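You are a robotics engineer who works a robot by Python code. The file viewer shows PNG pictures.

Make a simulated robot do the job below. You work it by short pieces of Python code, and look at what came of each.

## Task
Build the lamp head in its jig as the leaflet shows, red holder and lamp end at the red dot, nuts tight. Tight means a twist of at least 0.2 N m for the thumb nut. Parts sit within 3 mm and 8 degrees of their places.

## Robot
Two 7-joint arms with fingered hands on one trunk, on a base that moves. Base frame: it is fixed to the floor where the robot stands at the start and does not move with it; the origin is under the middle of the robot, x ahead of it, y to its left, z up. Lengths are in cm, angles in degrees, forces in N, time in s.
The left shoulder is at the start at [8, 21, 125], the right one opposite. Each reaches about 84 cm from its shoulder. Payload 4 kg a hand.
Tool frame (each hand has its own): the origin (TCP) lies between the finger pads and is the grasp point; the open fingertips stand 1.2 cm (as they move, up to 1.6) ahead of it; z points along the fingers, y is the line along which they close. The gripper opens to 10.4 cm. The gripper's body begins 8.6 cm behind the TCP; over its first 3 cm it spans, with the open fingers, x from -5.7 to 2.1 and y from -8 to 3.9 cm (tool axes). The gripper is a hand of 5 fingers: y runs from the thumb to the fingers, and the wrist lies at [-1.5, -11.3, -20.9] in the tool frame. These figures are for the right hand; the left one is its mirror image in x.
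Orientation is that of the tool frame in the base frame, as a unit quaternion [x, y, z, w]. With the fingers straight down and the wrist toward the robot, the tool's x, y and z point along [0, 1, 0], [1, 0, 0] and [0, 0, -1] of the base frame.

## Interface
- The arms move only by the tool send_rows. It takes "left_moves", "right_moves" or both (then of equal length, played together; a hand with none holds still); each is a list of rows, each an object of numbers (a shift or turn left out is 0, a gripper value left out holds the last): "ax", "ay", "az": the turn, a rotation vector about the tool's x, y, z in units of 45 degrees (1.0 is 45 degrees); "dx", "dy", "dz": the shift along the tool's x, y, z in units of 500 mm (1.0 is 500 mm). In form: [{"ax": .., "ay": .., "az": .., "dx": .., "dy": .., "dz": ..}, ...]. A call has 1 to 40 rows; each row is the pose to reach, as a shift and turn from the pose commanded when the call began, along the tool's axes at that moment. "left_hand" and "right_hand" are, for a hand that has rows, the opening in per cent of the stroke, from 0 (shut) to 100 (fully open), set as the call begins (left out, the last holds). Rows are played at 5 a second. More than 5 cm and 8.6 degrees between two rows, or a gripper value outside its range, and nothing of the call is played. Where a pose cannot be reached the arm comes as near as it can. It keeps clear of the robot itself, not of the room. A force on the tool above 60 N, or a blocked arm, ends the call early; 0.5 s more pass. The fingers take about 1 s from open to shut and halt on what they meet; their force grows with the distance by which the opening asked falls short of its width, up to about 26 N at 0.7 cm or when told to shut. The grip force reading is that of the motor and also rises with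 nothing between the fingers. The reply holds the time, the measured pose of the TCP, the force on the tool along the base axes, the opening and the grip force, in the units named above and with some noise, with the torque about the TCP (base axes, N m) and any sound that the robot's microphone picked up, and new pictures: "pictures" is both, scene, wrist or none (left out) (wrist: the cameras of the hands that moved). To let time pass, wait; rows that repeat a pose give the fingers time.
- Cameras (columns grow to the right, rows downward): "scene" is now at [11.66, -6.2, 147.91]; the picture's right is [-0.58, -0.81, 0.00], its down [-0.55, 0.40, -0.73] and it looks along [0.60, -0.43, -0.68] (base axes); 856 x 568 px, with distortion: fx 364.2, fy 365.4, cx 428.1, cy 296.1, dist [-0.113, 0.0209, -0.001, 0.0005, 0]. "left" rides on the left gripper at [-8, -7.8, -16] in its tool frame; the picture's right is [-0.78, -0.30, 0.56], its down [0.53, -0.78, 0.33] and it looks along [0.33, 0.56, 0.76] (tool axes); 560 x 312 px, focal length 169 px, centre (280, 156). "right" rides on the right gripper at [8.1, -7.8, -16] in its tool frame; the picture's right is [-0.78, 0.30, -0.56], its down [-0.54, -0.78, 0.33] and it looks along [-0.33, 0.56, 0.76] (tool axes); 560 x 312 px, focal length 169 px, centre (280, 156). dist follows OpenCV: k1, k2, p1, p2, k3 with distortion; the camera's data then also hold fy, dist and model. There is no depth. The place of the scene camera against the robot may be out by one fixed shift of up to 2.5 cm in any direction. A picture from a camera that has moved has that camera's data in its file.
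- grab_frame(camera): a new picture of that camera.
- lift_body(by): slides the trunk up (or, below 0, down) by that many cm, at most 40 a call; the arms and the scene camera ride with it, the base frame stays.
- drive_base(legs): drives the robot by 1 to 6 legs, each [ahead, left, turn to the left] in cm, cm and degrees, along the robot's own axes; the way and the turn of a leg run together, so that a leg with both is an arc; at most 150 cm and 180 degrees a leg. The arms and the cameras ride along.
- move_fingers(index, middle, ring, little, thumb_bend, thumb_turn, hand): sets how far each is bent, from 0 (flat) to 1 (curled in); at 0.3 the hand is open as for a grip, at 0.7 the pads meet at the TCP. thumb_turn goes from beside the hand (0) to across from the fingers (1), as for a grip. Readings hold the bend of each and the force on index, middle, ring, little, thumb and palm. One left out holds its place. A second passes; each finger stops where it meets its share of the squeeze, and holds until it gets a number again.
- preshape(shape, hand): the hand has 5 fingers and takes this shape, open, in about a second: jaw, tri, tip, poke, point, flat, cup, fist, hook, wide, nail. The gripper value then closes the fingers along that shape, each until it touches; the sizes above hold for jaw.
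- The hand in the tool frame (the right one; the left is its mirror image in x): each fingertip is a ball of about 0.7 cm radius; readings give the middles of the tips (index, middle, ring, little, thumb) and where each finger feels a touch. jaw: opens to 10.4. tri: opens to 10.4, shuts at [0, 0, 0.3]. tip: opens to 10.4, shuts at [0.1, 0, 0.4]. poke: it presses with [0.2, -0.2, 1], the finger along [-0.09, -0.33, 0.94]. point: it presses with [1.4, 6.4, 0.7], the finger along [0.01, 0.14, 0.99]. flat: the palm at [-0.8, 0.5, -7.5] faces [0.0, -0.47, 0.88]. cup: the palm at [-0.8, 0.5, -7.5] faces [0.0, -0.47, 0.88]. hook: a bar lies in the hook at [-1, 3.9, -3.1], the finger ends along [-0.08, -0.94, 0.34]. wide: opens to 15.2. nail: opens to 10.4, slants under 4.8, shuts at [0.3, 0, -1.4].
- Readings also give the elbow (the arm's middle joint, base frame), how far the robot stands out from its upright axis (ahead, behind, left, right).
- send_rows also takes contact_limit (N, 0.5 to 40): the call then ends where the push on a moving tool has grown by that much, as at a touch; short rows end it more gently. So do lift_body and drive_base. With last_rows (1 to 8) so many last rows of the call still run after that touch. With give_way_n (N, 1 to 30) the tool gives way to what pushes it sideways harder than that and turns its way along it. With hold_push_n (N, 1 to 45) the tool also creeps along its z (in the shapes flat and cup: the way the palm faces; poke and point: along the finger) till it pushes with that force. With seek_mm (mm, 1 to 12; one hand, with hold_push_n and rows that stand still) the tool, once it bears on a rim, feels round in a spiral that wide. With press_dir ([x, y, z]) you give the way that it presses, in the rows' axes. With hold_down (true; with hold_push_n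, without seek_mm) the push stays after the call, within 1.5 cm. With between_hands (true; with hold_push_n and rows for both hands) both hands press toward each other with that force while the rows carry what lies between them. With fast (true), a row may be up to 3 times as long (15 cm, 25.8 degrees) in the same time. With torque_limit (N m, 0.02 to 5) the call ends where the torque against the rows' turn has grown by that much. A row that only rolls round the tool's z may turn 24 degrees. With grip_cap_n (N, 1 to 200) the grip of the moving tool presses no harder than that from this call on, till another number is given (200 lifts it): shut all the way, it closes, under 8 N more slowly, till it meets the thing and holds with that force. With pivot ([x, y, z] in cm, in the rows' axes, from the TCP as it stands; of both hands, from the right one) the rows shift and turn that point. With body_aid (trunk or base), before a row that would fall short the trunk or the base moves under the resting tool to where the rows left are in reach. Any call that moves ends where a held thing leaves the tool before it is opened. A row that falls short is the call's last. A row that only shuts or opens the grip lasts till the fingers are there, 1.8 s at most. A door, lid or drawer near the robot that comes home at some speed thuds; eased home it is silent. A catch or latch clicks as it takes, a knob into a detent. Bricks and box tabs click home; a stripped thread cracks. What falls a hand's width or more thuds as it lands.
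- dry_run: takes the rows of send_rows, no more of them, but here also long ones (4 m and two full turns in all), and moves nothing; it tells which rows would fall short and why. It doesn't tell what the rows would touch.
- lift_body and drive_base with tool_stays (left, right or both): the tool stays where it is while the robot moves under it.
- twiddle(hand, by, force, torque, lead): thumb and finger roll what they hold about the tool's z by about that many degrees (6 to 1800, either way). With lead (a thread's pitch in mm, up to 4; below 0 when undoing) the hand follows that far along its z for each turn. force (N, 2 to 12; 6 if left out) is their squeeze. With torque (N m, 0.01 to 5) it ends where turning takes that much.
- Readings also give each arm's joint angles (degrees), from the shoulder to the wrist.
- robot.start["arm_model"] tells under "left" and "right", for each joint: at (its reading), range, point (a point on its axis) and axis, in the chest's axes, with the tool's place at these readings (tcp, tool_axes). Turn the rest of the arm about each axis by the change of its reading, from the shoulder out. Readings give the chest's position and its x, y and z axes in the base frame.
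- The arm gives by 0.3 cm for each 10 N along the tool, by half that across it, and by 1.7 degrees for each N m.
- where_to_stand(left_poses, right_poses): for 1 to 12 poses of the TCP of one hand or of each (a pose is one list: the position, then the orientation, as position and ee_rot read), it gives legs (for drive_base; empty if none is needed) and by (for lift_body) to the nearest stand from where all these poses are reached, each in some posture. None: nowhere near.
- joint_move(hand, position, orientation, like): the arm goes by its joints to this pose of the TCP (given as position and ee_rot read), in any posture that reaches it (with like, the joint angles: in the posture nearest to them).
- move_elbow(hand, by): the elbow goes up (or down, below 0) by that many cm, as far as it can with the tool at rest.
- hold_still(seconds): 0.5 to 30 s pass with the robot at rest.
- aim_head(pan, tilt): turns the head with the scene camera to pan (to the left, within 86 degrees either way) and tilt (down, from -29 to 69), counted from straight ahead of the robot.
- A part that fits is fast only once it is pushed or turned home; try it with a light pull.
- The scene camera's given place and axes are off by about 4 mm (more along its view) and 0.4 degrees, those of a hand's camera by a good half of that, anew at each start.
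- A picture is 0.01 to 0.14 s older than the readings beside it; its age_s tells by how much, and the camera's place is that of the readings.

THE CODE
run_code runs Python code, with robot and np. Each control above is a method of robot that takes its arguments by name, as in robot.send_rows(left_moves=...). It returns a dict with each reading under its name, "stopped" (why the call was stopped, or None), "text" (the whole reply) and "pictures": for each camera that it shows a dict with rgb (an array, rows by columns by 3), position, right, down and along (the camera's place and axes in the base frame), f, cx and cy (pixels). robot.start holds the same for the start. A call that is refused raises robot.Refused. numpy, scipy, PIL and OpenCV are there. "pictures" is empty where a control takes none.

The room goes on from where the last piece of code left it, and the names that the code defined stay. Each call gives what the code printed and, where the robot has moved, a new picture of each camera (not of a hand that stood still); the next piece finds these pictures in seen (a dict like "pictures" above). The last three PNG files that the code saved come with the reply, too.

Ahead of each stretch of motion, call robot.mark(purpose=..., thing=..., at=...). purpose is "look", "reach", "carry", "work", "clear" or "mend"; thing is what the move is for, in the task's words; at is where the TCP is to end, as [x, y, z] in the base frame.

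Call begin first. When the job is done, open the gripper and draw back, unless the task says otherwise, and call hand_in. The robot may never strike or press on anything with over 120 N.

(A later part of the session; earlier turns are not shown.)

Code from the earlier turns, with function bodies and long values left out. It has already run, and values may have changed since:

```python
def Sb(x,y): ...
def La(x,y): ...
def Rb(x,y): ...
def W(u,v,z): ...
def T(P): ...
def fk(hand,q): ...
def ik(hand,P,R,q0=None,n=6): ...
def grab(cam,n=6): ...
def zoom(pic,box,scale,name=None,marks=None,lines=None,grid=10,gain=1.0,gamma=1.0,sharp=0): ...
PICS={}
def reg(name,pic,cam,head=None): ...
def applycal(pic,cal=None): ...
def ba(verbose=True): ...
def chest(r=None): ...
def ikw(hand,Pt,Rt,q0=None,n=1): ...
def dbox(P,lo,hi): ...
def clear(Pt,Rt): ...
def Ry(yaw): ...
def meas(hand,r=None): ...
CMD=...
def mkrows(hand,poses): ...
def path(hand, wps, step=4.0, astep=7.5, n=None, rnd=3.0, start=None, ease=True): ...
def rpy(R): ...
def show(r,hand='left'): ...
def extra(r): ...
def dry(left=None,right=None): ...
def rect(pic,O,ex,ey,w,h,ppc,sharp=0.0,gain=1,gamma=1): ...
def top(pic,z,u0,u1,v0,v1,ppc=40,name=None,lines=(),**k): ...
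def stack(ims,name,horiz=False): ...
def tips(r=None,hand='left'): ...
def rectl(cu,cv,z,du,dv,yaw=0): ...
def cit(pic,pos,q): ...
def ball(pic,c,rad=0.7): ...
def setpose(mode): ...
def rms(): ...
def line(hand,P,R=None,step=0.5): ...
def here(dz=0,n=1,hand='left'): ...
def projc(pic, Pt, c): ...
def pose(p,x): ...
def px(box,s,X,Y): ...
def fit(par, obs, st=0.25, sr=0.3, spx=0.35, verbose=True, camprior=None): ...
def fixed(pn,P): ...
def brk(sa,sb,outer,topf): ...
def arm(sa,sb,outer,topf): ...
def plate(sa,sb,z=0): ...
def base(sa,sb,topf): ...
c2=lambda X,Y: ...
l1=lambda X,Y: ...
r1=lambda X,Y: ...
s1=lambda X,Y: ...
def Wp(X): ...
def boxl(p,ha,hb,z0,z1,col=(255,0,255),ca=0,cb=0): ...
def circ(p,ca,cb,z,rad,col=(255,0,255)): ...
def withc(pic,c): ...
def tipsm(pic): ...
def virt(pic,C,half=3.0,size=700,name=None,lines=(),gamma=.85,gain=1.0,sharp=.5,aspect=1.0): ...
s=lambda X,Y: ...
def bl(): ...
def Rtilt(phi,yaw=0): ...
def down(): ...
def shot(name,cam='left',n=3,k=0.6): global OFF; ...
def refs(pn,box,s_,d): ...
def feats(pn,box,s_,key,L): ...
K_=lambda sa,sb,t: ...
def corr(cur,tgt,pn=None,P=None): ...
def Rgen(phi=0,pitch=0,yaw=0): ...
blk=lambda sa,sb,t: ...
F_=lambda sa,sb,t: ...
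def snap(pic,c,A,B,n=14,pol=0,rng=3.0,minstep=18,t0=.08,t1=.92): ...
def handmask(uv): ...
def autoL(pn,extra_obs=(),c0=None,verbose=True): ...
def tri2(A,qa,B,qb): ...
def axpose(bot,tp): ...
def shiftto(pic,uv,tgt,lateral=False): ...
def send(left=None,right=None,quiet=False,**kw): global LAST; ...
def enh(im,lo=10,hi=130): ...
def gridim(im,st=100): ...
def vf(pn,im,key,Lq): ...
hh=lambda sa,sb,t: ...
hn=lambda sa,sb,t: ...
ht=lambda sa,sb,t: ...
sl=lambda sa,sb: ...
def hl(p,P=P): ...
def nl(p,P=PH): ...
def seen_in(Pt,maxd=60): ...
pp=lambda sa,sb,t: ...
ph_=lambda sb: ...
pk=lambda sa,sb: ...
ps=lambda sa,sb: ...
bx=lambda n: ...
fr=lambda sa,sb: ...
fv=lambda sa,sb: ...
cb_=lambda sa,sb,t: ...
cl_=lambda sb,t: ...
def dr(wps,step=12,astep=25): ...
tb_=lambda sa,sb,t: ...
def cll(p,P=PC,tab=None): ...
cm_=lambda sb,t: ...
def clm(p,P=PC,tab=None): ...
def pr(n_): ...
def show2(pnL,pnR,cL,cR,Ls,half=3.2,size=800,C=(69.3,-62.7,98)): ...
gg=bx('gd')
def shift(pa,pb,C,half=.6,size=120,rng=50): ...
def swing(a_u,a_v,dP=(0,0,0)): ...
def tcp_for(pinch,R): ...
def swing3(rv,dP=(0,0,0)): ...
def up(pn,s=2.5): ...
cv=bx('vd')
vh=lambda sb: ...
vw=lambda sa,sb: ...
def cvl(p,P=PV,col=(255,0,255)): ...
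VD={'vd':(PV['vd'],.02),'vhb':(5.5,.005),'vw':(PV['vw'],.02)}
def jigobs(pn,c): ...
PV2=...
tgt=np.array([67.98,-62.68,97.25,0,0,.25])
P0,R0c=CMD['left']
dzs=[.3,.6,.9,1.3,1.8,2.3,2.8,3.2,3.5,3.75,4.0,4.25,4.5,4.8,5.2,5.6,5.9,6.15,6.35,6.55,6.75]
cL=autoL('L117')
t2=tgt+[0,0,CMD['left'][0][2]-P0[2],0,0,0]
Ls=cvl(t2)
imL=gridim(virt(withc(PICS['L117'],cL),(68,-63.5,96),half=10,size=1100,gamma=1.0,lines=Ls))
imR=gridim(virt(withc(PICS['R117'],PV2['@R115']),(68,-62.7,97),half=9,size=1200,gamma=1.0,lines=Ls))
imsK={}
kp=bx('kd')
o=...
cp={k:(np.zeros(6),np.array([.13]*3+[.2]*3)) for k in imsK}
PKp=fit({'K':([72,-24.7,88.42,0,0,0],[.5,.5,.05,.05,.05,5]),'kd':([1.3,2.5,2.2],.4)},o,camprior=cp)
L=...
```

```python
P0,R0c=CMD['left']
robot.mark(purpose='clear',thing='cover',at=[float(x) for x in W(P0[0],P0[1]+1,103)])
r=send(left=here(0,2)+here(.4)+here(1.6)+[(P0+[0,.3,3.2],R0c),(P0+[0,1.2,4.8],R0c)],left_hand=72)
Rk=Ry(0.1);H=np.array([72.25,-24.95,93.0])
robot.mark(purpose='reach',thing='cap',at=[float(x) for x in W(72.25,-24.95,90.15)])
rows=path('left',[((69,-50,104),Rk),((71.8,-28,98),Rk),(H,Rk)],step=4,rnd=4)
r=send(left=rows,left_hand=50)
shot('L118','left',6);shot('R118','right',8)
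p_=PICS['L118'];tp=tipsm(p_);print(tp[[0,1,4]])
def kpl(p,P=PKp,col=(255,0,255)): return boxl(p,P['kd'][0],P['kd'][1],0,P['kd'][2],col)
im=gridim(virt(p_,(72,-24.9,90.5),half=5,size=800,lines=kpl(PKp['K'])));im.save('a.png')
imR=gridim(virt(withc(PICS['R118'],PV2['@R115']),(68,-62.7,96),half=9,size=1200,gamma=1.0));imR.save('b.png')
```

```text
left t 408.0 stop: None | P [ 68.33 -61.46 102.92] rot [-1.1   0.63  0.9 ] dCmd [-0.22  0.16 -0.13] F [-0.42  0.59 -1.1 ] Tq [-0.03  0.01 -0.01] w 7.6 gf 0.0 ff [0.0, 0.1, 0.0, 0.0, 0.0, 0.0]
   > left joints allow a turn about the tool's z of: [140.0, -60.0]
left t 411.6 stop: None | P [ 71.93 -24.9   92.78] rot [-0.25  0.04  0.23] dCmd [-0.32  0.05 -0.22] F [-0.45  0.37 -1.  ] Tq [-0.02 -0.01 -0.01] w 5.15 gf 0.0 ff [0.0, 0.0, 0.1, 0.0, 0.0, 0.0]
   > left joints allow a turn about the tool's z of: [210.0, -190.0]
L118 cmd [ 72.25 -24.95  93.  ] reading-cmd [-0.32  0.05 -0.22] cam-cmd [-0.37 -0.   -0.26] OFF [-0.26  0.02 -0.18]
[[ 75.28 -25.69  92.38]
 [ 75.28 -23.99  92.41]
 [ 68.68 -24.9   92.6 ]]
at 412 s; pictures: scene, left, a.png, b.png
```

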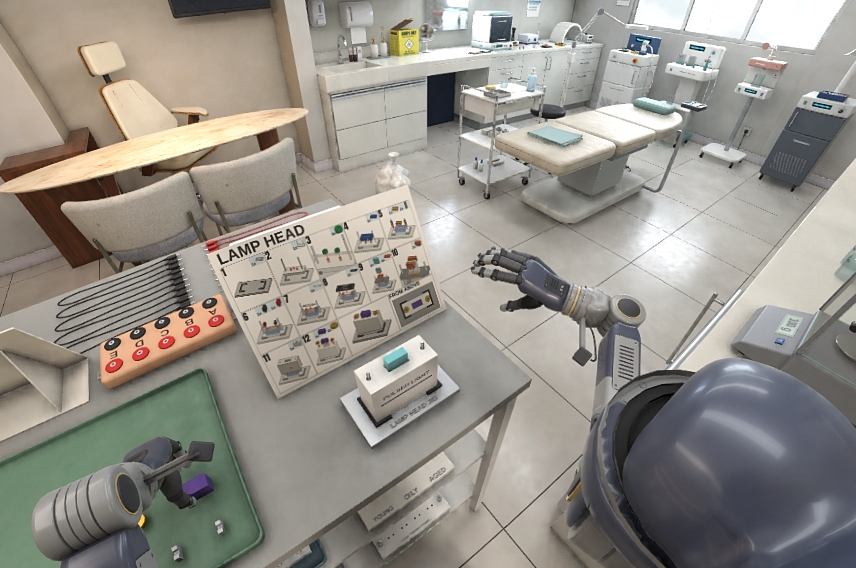

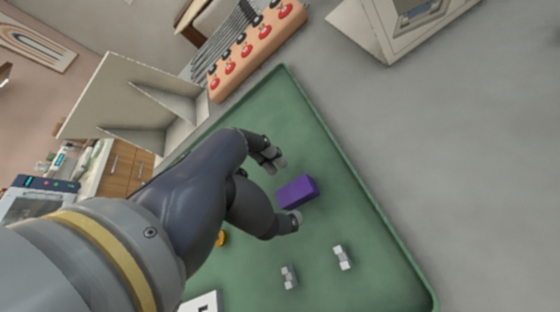

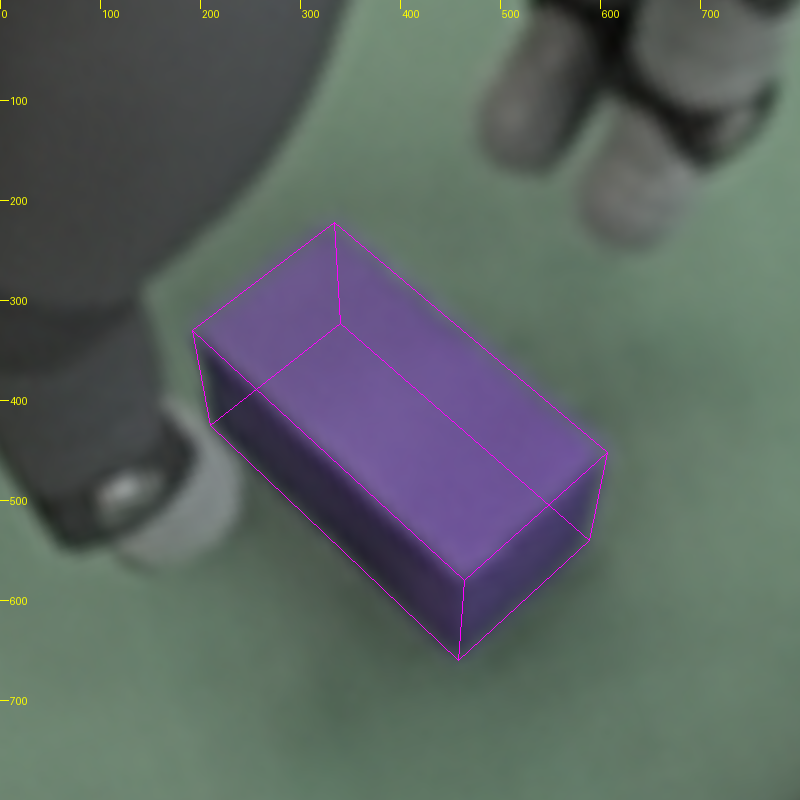

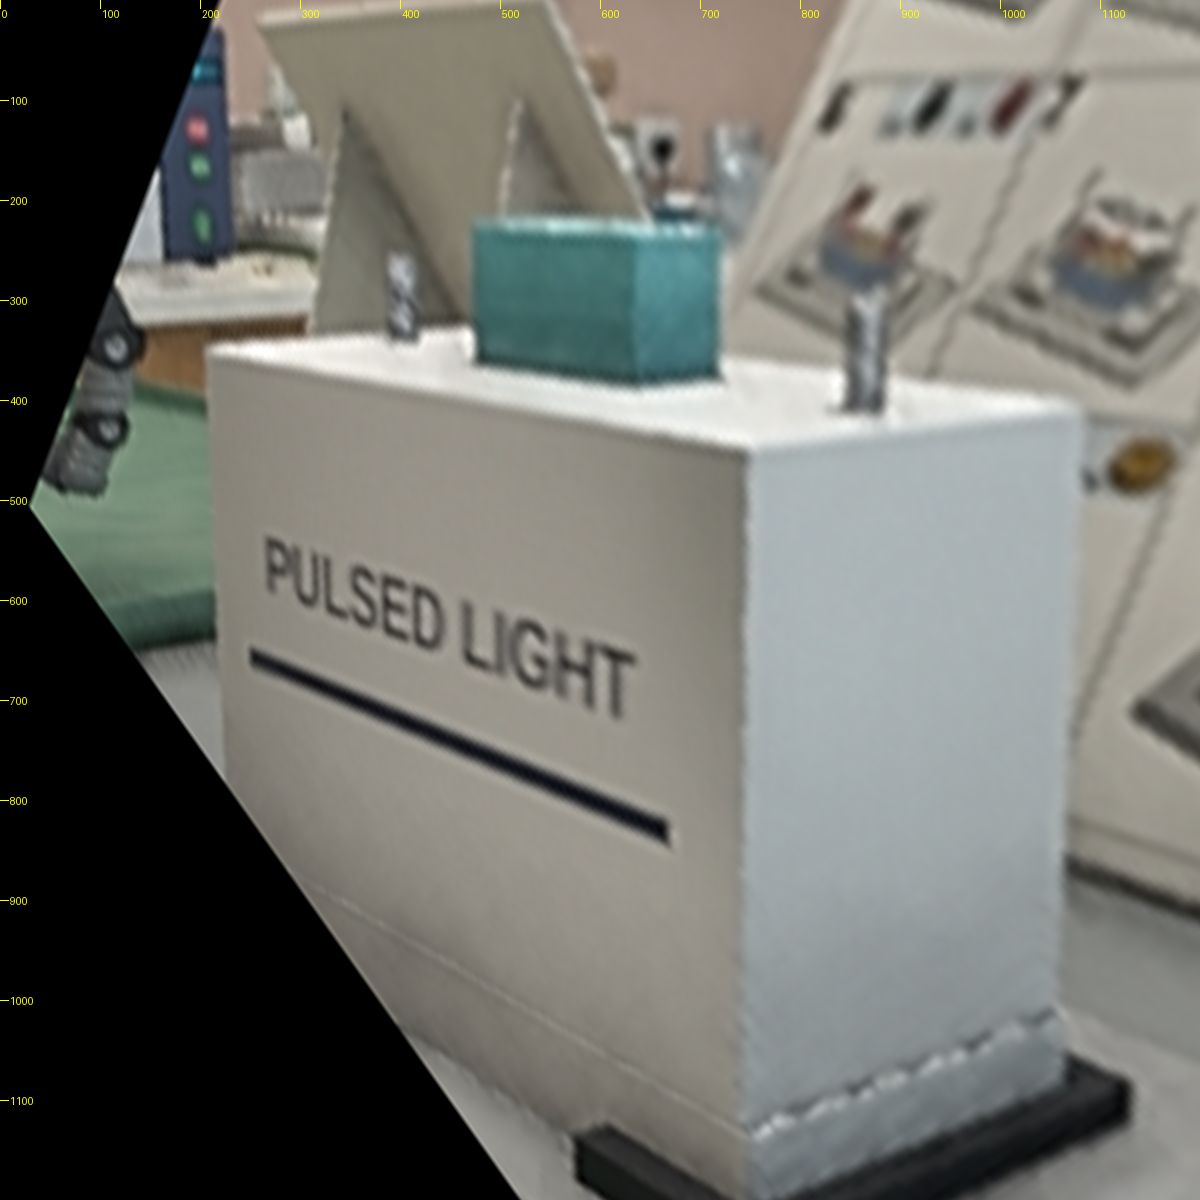

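```python
G=np.array([72.42,-24.93,90.2])
r=send(left=path('left',[(G,Rk)],step=1.0),left_hand=42,contact_limit=5)
if not r['stopped']:
    r=send(left=here(0,4),left_hand=0,grip_cap_n=10)
    robot.mark(purpose='carry',thing='cap',at=[float(x) for x in W(68,-62.7,101)])
    r=send(left=here(.5)+here(1.3)+here(2.2)+here(2.6))
    shot('L119','left',6)
    im=gridim(virt(PICS['L119'],(72,-24.9,92.5),half=5,size=800,lines=kpl(PKp['K']+[0,0,2.6,0,0,0])));im.save('a.png');print(r['left_fingertips'])
```

```text
left t 413.2 stop: None | P [ 72.08 -24.88  90.05] rot [-0.25  0.04  0.23] dCmd [-0.34  0.05 -0.15] F [ 0.48 -0.15 -0.3 ] Tq [0.   0.02 0.  ] w 4.22 gf 0.0 ff [0.0, 0.0, 0.0, 0.1, 0.0, 0.0]
   > left joints allow a turn about the tool's z of: [210.0, -180.0]
left t 415.1 stop: None | P [ 72.08 -24.89  90.06] rot [-0.25  0.04  0.23] dCmd [-0.34  0.04 -0.14] F [ 0.48 -0.15 -0.7 ] Tq [ 0.   -0.01 -0.02] w 2.01 gf 9.9 ff [4.3, 5.6, 0.1, 0.0, 9.9, 0.0]
   > left_mean force: [-0.18, 0.03, 0.15]
   > left_touch: [[-0.93, 1.06, 0.41], [0.86, 1.06, 0.43], -, -, [-0.03, -1.44, 0.34]]
   > right_mean force: [0.2, 0.01, 0.13]
   > left joints allow a turn about the tool's z of: [210.0, -180.0]
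left t 416.3 stop: None | P [ 72.35 -24.77  92.61] rot [-0.25  0.04  0.23] dCmd [-0.07  0.16 -0.19] F [0.41 0.04 0.  ] Tq [0.   0.   0.05] w 2.01 gf 10.5 ff [4.2, 5.5, 0.0, 0.0, 9.8, 0.1]
   > left_touch: [[-0.73, 1.08, 0.42], [0.83, 1.09, 0.39], -, -, [-0.03, -1.4, 0.29]]
   > left joints allow a turn about the tool's z of: [210.0, -180.0]
L119 cmd [ 72.42 -24.93  92.8 ] reading-cmd [-0.07  0.16 -0.19] cam-cmd [-0.07 -0.06 -0.13] OFF [-0.15  0.04 -0.17]
[[-0.91, 1.62, 0.47], [0.87, 1.49, 0.4], [2.48, -0.46, -6.62], [3.76, -0.57, -7.09], [-0.12, -1.91, 0.31]]
at 416 s; pictures: scene, left, a.png
```

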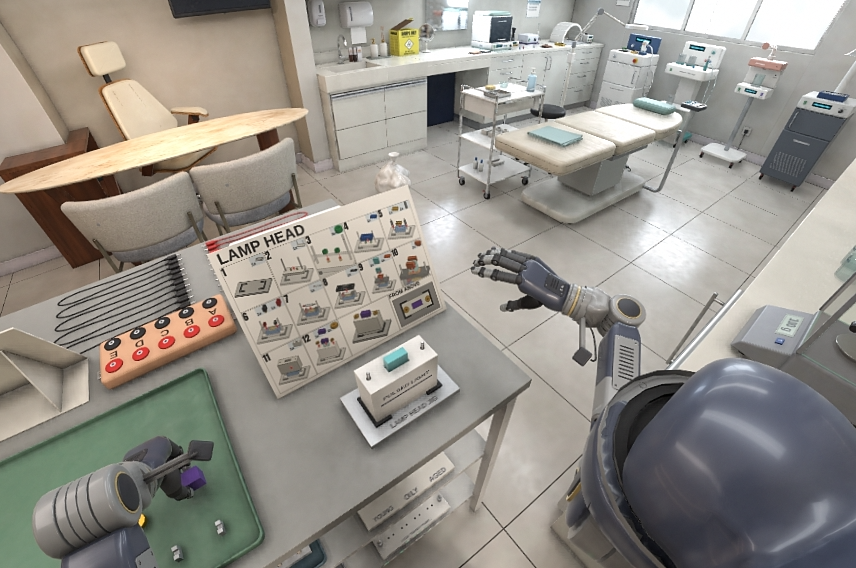

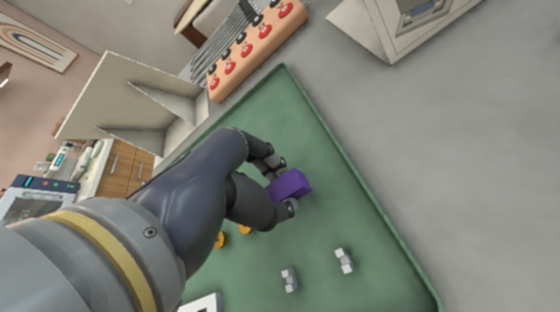

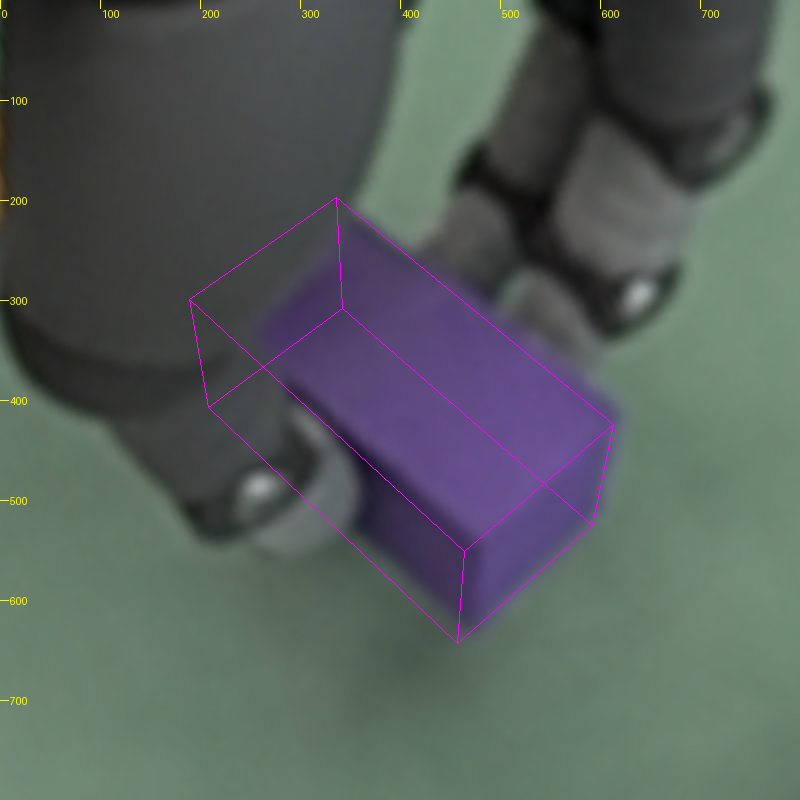

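```python
H=np.array([68.38,-62.76,103.7])
rows=path('left',[((71.5,-30,99.5),Rk),((68.8,-47,105.5),Ry(.1)),((68.38,-62.76,105),None),(H,None)],step=4,rnd=3.5)
r=send(left=rows)
shot('L120','left',8,k=1);shot('R120','right',10)
cL=autoL('L120')
imL=gridim(virt(withc(PICS['L120'],cL),(68,-64.2,101),half=6.5,size=1100,gamma=.9));imL.save('a.png')
imR=gridim(virt(withc(PICS['R120'],PV2['@R115']),(68,-63.5,101),half=5,size=1100,gamma=.9));imR.save('b.png')
```

```text
left t 419.2 stop: None | P [ 68.2  -62.75 103.46] rot [-0.16 -0.03  0.32] dCmd [-0.18  0.01 -0.24] F [0.69 0.14 0.8 ] Tq [ 0.03 -0.01  0.01] w 2.01 gf 9.8 ff [4.2, 5.4, 0.1, 0.1, 9.6, 0.0]
   > left_touch: [[-0.81, 1.12, 0.4], [0.78, 1.11, 0.42], -, -, [-0.04, -1.39, 0.31]]
   > left joints allow a turn about the tool's z of: [130.0, -50.0]
L120 cmd [ 68.38 -62.76 103.7 ] reading-cmd [-0.18  0.01 -0.24] cam-cmd [-0.18 -0.15 -0.04] OFF [-0.18 -0.07 -0.14]
L120 corr [-0.02  0.1   0.14  0.11 -0.07  0.02] [(2, 0.11, 0.11), (14, -0.02, 0.02), (12, -0.01, 0.11)]
at 419 s; pictures: scene, left, a.png, b.png
```

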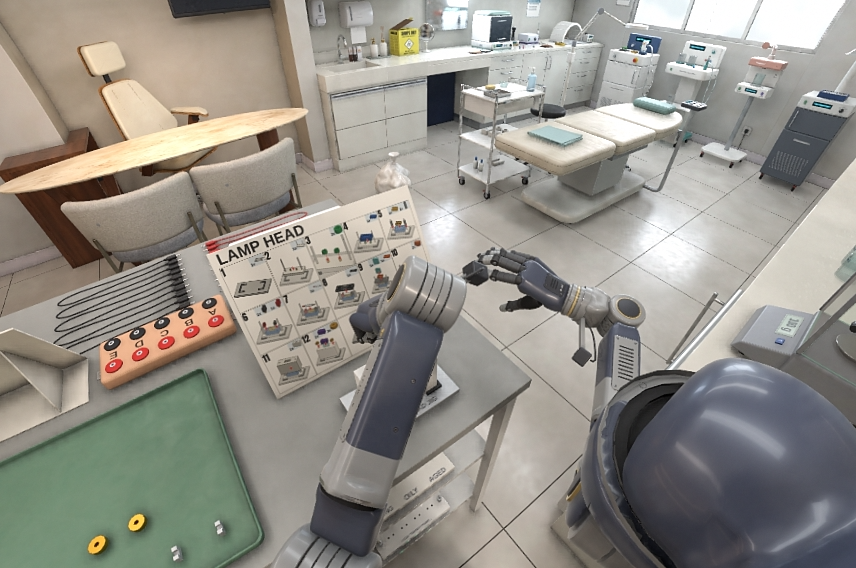

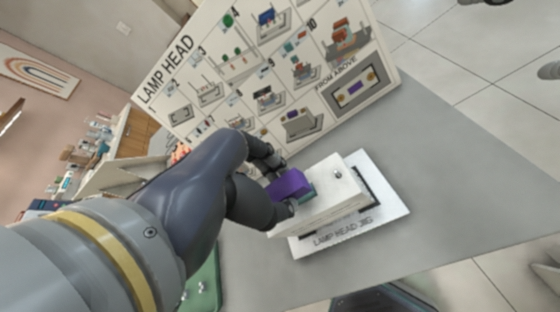

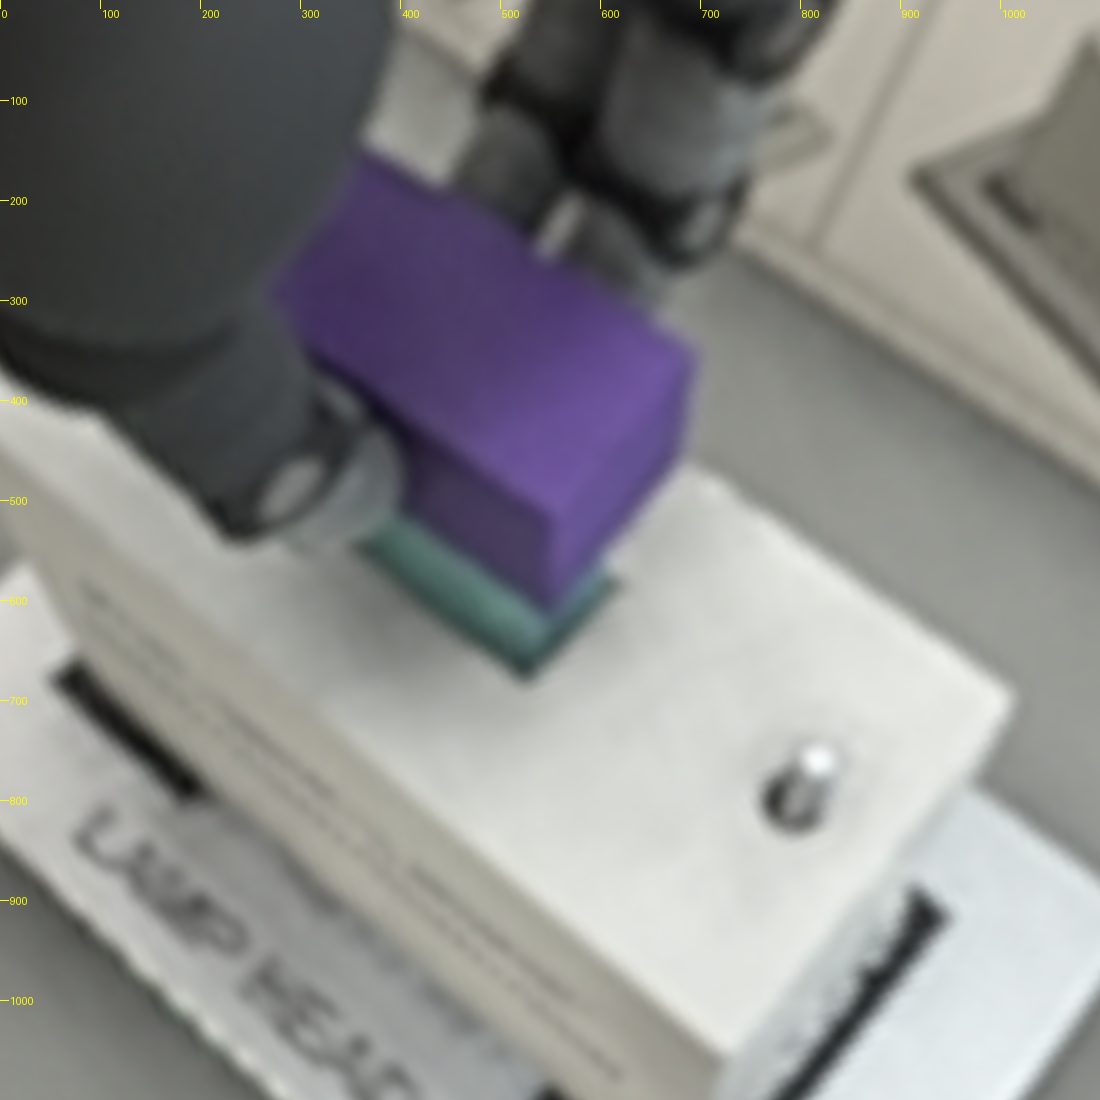

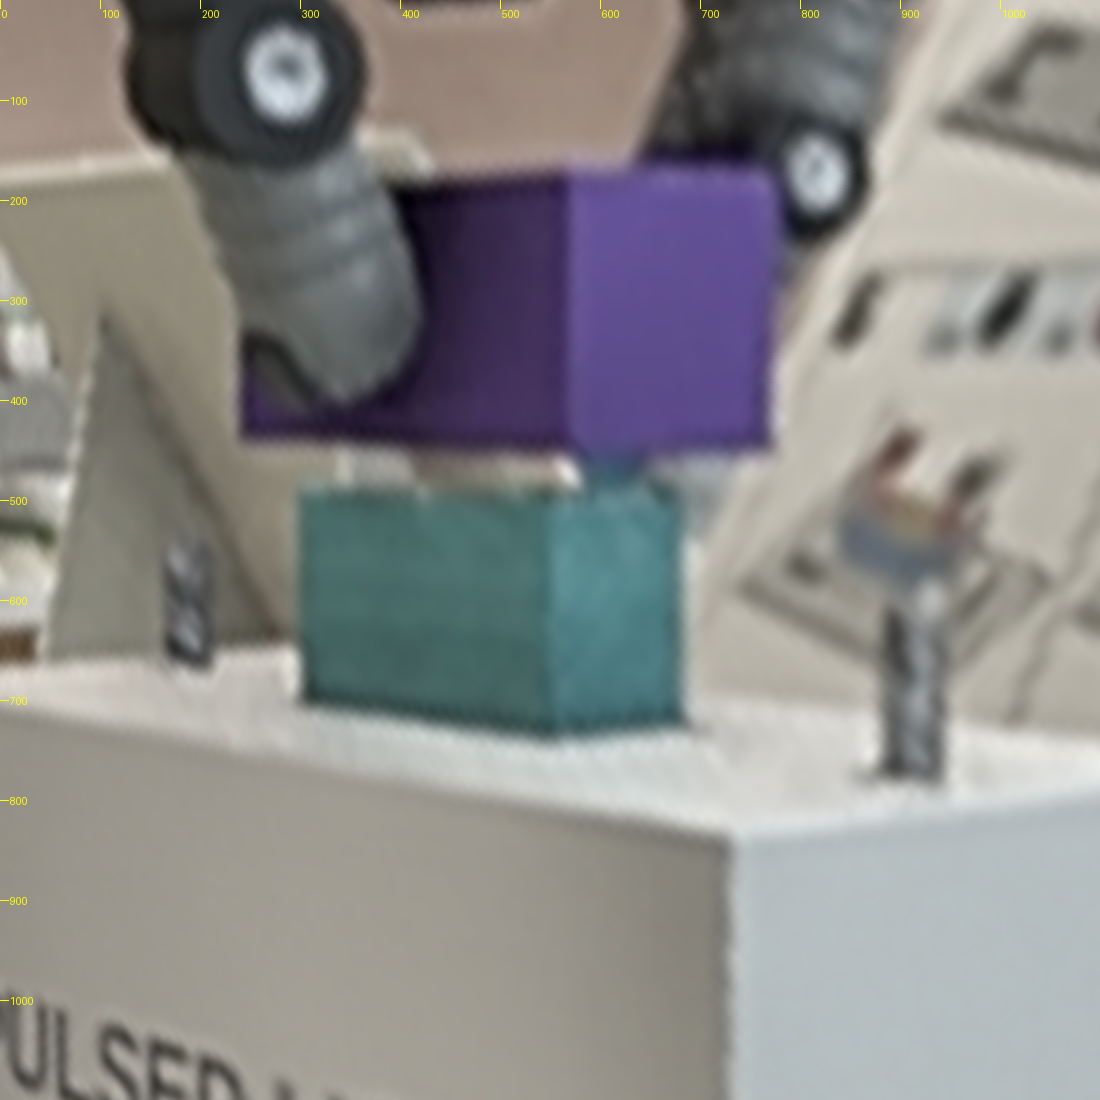

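```python
o=[]
o+=vf('L120',imL,'K',[(kp(1,-1,1),(698,355)),(kp(-1,-1,1),(553,512)),(kp(-1,-1,0),(548,615)),(kp(1,-1,0),(682,462)),((kp(1,-1,1),kp(1,1,1)),[(400,168),(540,258)]),((kp(-1,-1,1),kp(-1,1,1)),[(330,355),(450,438)]),((kp(-1,-1,0),kp(-1,1,0)),[(420,525)])])
o+=vf('L120',imL,'V',[(cv(1,-1,1),(1014,697)),(cv(-1,-1,1),(723,1058)),((cv(-1,-1,1),cv(-1,1,1)),[(200,612),(450,822)]),((cv(1,-1,1),cv(1,1,1)),[(800,545)]),(vw(-1,-1),(526,688)),(vh(-1),(794,799))])
o+=vf('L120',imL,'G',[((gg(-1,-1,1),gg(-1,-1,0)),[(529,640)])])
o+=vf('L120',imL,np.zeros(6),[(lambda P:P['tR'],(818,762))])
o+=jigobs('L120',cL)
o+=vf('R120',imR,'K',[(kp(-1,1,0),(240,438)),(kp(-1,-1,0),(570,452)),(kp(1,-1,0),(775,447)),(kp(-1,-1,1),(570,172)),(kp(1,-1,1),(780,175))])
o+=vf('R120',imR,'G',[(gg(-1,1,1),(300,490)),(gg(-1,-1,1),(552,495)),((gg(1,-1,1),gg(1,-1,0)),[(681,520),(683,700)]),((gg(-1,1,1),gg(-1,1,0)),[(301,680)]),((gg(-1,-1,1),gg(-1,-1,0)),[(552,700)])])
o+=vf('R120',imR,'V',[(cv(-1,-1,1),(732,840)),((cv(-1,-1,1),cv(-1,1,1)),[(100,720),(400,778)]),((cv(-1,-1,1),cv(1,-1,1)),[(1050,797)]),((cv(-1,-1,1),cv(-1,-1,0)),[(732,1050)])])
o+=vf('R120',imR,np.zeros(6),[(lambda P:P['tR'],(917,577)),(lambda P:P['tL'],(187,540))])
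par=dict(VD);par.update({'kd':(PKp['kd'],.015),'gd':([.8,1.95,4.37],.015),'V':([68,-62.68,91.0,0,0,.3],[.12,.12,.05,.1,.1,.7]),'G':([67.95,-62.64,97.1,0,0,.2],[.1,.1,.05,.4,.7,1]),'K':([68,-62.7,102,0,0,0],[.5,.5,.5,3,3,3]),'tR':([68.02,-68.2,100.88],[.06,.06,.08]),'tL':([67.98,-57.2,100.88],[.06,.06,.08])})
PV3=fit(par,o,camprior={'L120':(np.array([0,0,0,.05,-.05,.1]),np.array([.2,.2,.2,.2,.2,.25])),'R120':(PV2['@R115'],np.array([.08]*3+[.1]*3))})
Ls=cvl(PV3['V'])+boxl(PV3['G'],.8,1.95,2.2,4.37,(0,0,255))+kpl(PV3['K'],col=(0,255,0))
a=virt(fixed('L120',PV3),(68,-64.2,101),half=6,size=900,lines=Ls);b=virt(fixed('R120',PV3),(68,-63.5,101),half=5,size=900,lines=Ls);stack([a,b],'a.png',True)
print('guide top',pose(PV3['G'],[0,0,4.37]))
```

```text
vd [2.87 6.76 8.27] +- [0.02 0.02 0.02]
vhb 5.5 +- 0.0
vw [0.94 2.13] +- [0.02 0.02]
kd [1.22 2.42 2.38] +- [0.01 0.01 0.01]
gd [0.78 1.95 4.37] +- [0.01 0.01 0.01]
V [ 67.99 -62.54  91.01   0.02  -0.01   0.18] +- [0.04 0.04 0.04 0.09 0.1  0.25]
G [ 67.94 -62.61  97.1   -0.24   0.01   0.57] +- [0.07 0.08 0.04 0.37 0.57 0.55]
K [ 68.11 -62.58 101.92   0.43   0.01   2.95] +- [0.05 0.05 0.04 0.49 0.55 0.42]
tR [ 68.   -68.21 100.94] +- [0.04 0.04 0.05]
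tL [ 67.98 -57.21 100.78] +- [0.04 0.06 0.05]
@L120 [-0.01  0.09  0.15  0.13 -0.08  0.05] +- [0.08 0.08 0.1  0.15 0.15 0.15]
@R120 [ 0.03  0.14 -0.05 -0.24 -0.27 -0.16] +- [0.06 0.06 0.05 0.09 0.09 0.08]
res [('L120', 0.3), ('L120', 0.1), ('L120', 0.2), ('L120', 0.4), ('L120', 0.5), ('L120', 0.4), ('L120', 0.0), ('L120', 0.1), ('L120', 0.3), ('L120', 0.0), ('L120', 0.0), ('L120', 0.2), ('L120', 0.3), ('L120', 0.2), ('L120', 0.3), ('L120', 0.1), ('L120', 0.1), ('R120', 0.1), ('R120', 0.1), ('R120', 0.0), ('R120', 0.2), ('R120', 0.3), ('R120', 0.2), ('R120', 0.3), ('R120', 0.4), ('R120', 0.1), ('R120', 0.1), ('R120', 0.2), ('R120', 0.2), ('R120', 0.0), ('R120', 0.1), ('R120', 0.2), ('R120', 0.2)]
guide top [ 67.94 -62.6  101.47]
at 419 s; pictures: a.png
```

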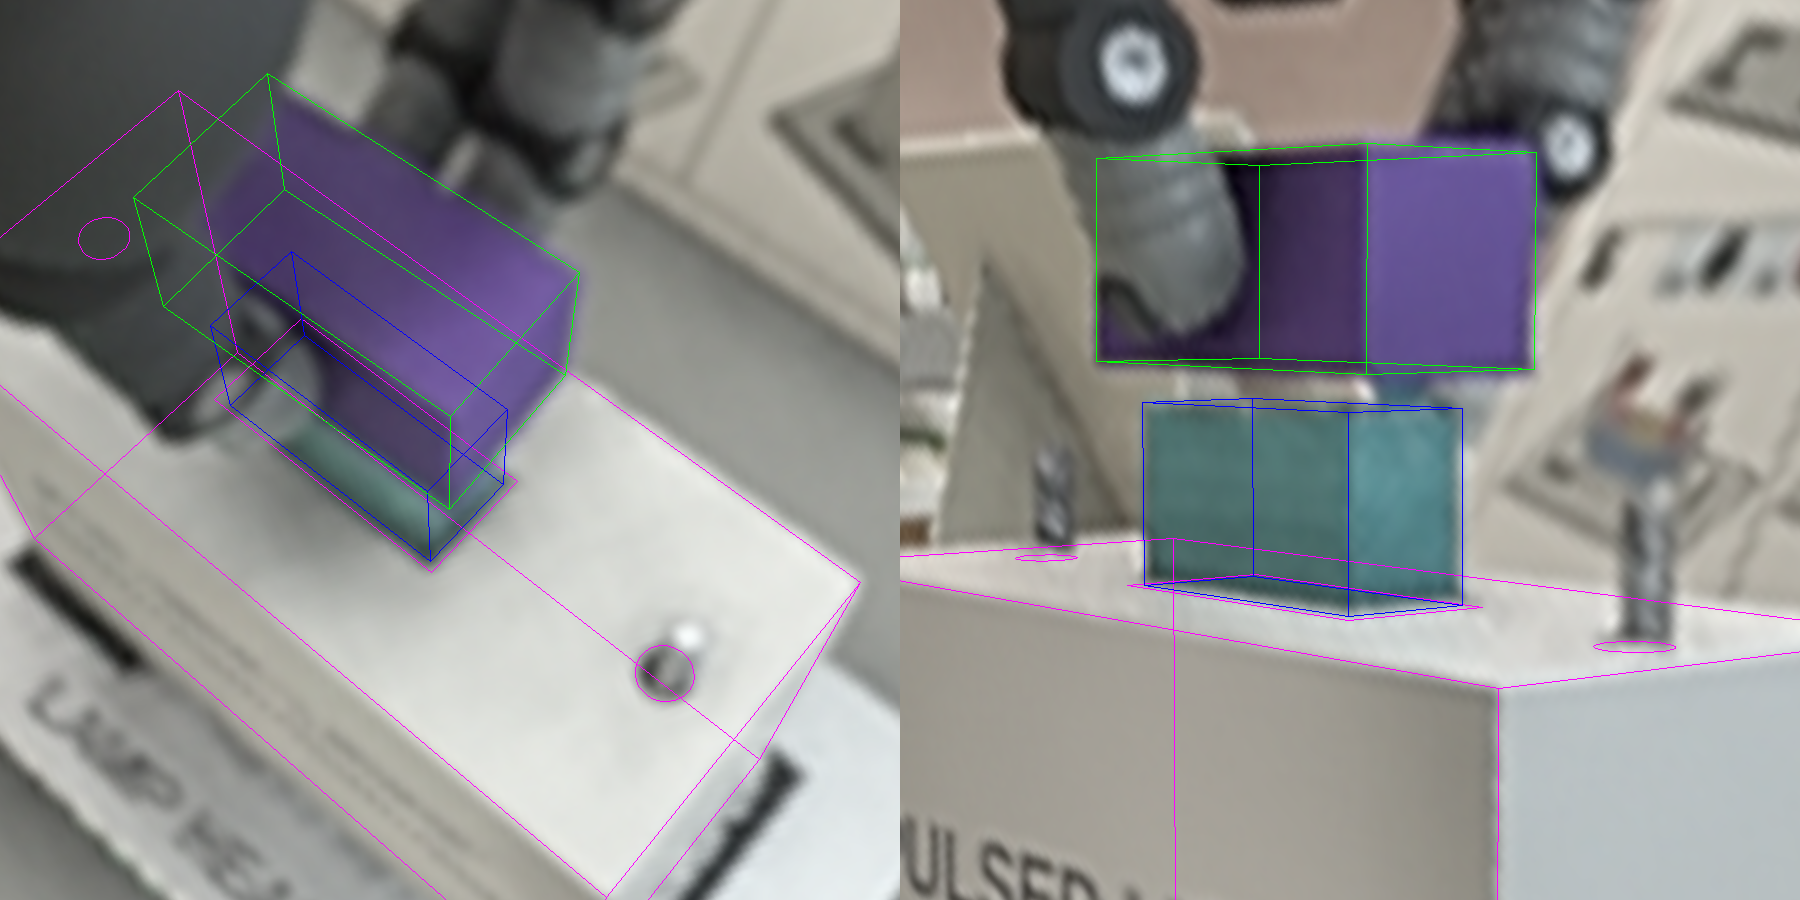

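```python
tgt=np.array([67.95,-62.61,101.85,0,0,.5])
Pn,Rn=corr(PV3['K'],tgt,'L120',PV3);print(Pn)
P0,R0c=CMD['left']
rows=line('left',Pn,Rn,step=.1)+[(Pn+[0,0,-d],Rn) for d in (.15,.3,.45,.6,.85,1.2,1.6,2.0,2.25,2.45,2.6,2.75,2.9)]
r=send(left=rows,contact_limit=3.0)
print(CMD['left'][0]-Pn)
shot('L121','left',6,k=1);shot('R121','right',10)
imL=gridim(virt(PICS['L121'],(68,-64.2,100),half=6.5,size=800,gamma=.9))
imR=gridim(virt(withc(PICS['R121'],PV3['@R120']),(68,-63.5,101),half=5,size=800,gamma=.9));stack([imL,imR],'a.png',True)
```

```text
[ 68.22 -62.78 103.64]
left t 421.2 stop: stopped in row 8 (left hand): the force on the tool changed by as much as was asked; the commanded pose now lies on the row's line, as far along as the tool got | P [ 68.11 -62.66 103.11] rot [-0.36 -0.31 -2.16] dCmd [-0.11  0.12 -0.14] F [-0.09 -0.03  0.9 ] Tq [-0.02 -0.04 -0.03] w 2.03 gf 10.3 ff [4.6, 5.4, 0.0, 0.0, 9.8, 0.0]
   > left_touch: [[-0.87, 1.1, 0.43], [0.81, 1.18, 0.34], -, -, [0.03, -1.4, 0.26]]
   > left joints allow a turn about the tool's z of: [130.0, -50.0]
   > stopped in row 8 (left hand): the force on the tool changed by as much as was asked; the commanded pose now lies on the row's line, as far along as the tool got
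[ 0.    0.   -0.38]
L121 cmd [ 68.22 -62.78 103.25] reading-cmd [-0.11  0.12 -0.14] cam-cmd [-0.28  0.08 -0.07] OFF [-0.19  0.1  -0.11]
at 421 s; pictures: scene, left, a.png
```

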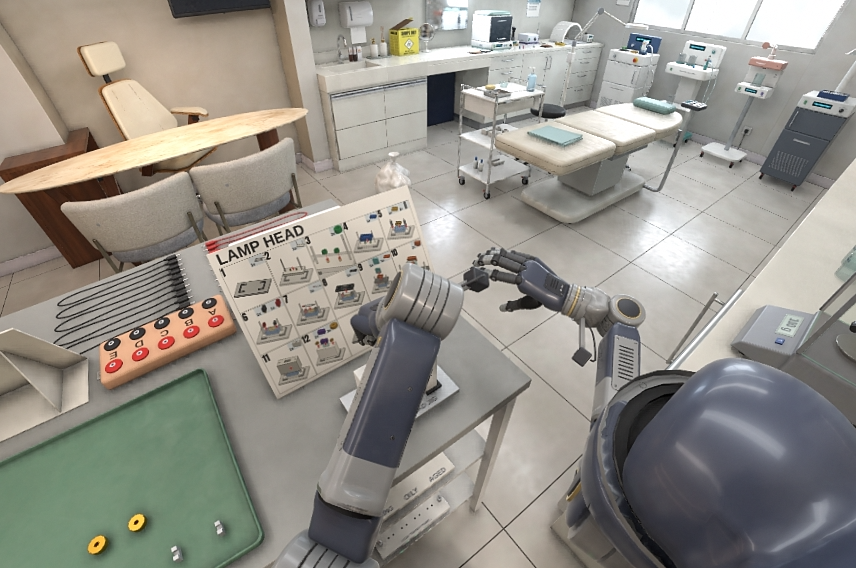

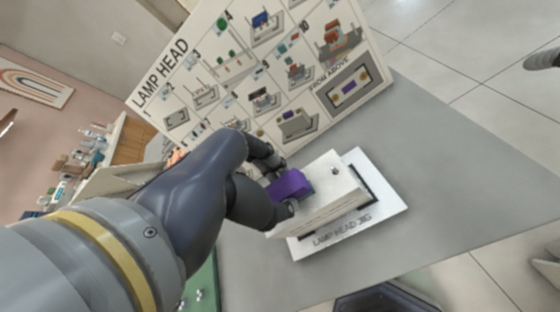

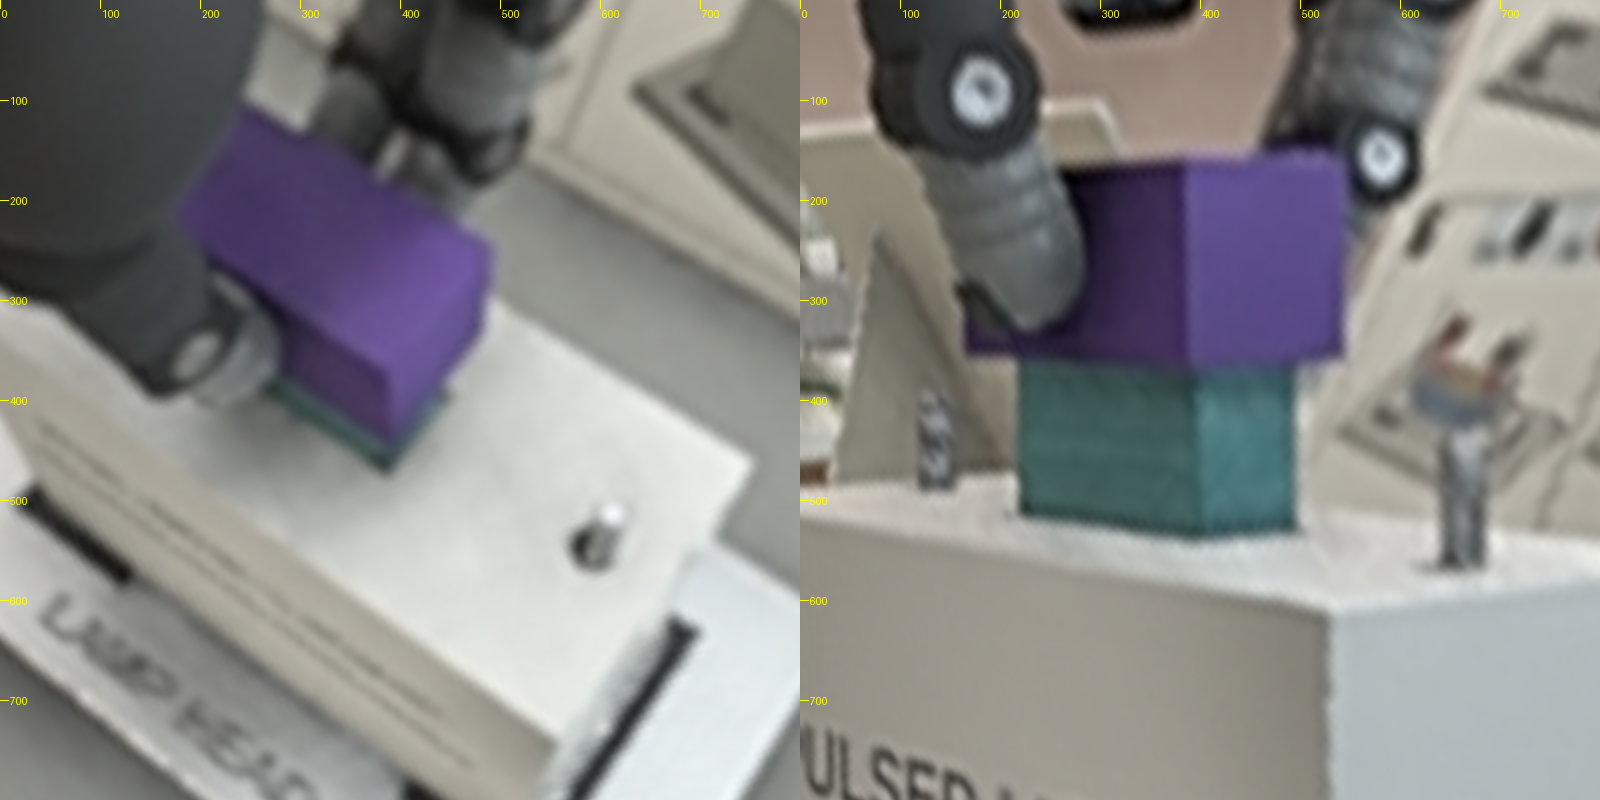

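```python
cL=autoL('L121')
imL=gridim(virt(withc(PICS['L121'],cL),(68,-64.2,101),half=5.5,size=1100,gamma=.9));imL.save('a.png')
imR=gridim(virt(withc(PICS['R121'],PV3['@R120']),(68,-63.5,101),half=4.5,size=1100,gamma=.8));imR.save('b.png')
```

```text
L121 corr [-0.07 -0.07  0.17  0.02 -0.06  0.12] [(2, 0.13, 0.13), (14, -0.0, 0.01), (13, -0.0, 0.1)]
at 421 s; pictures: a.png, b.png
```

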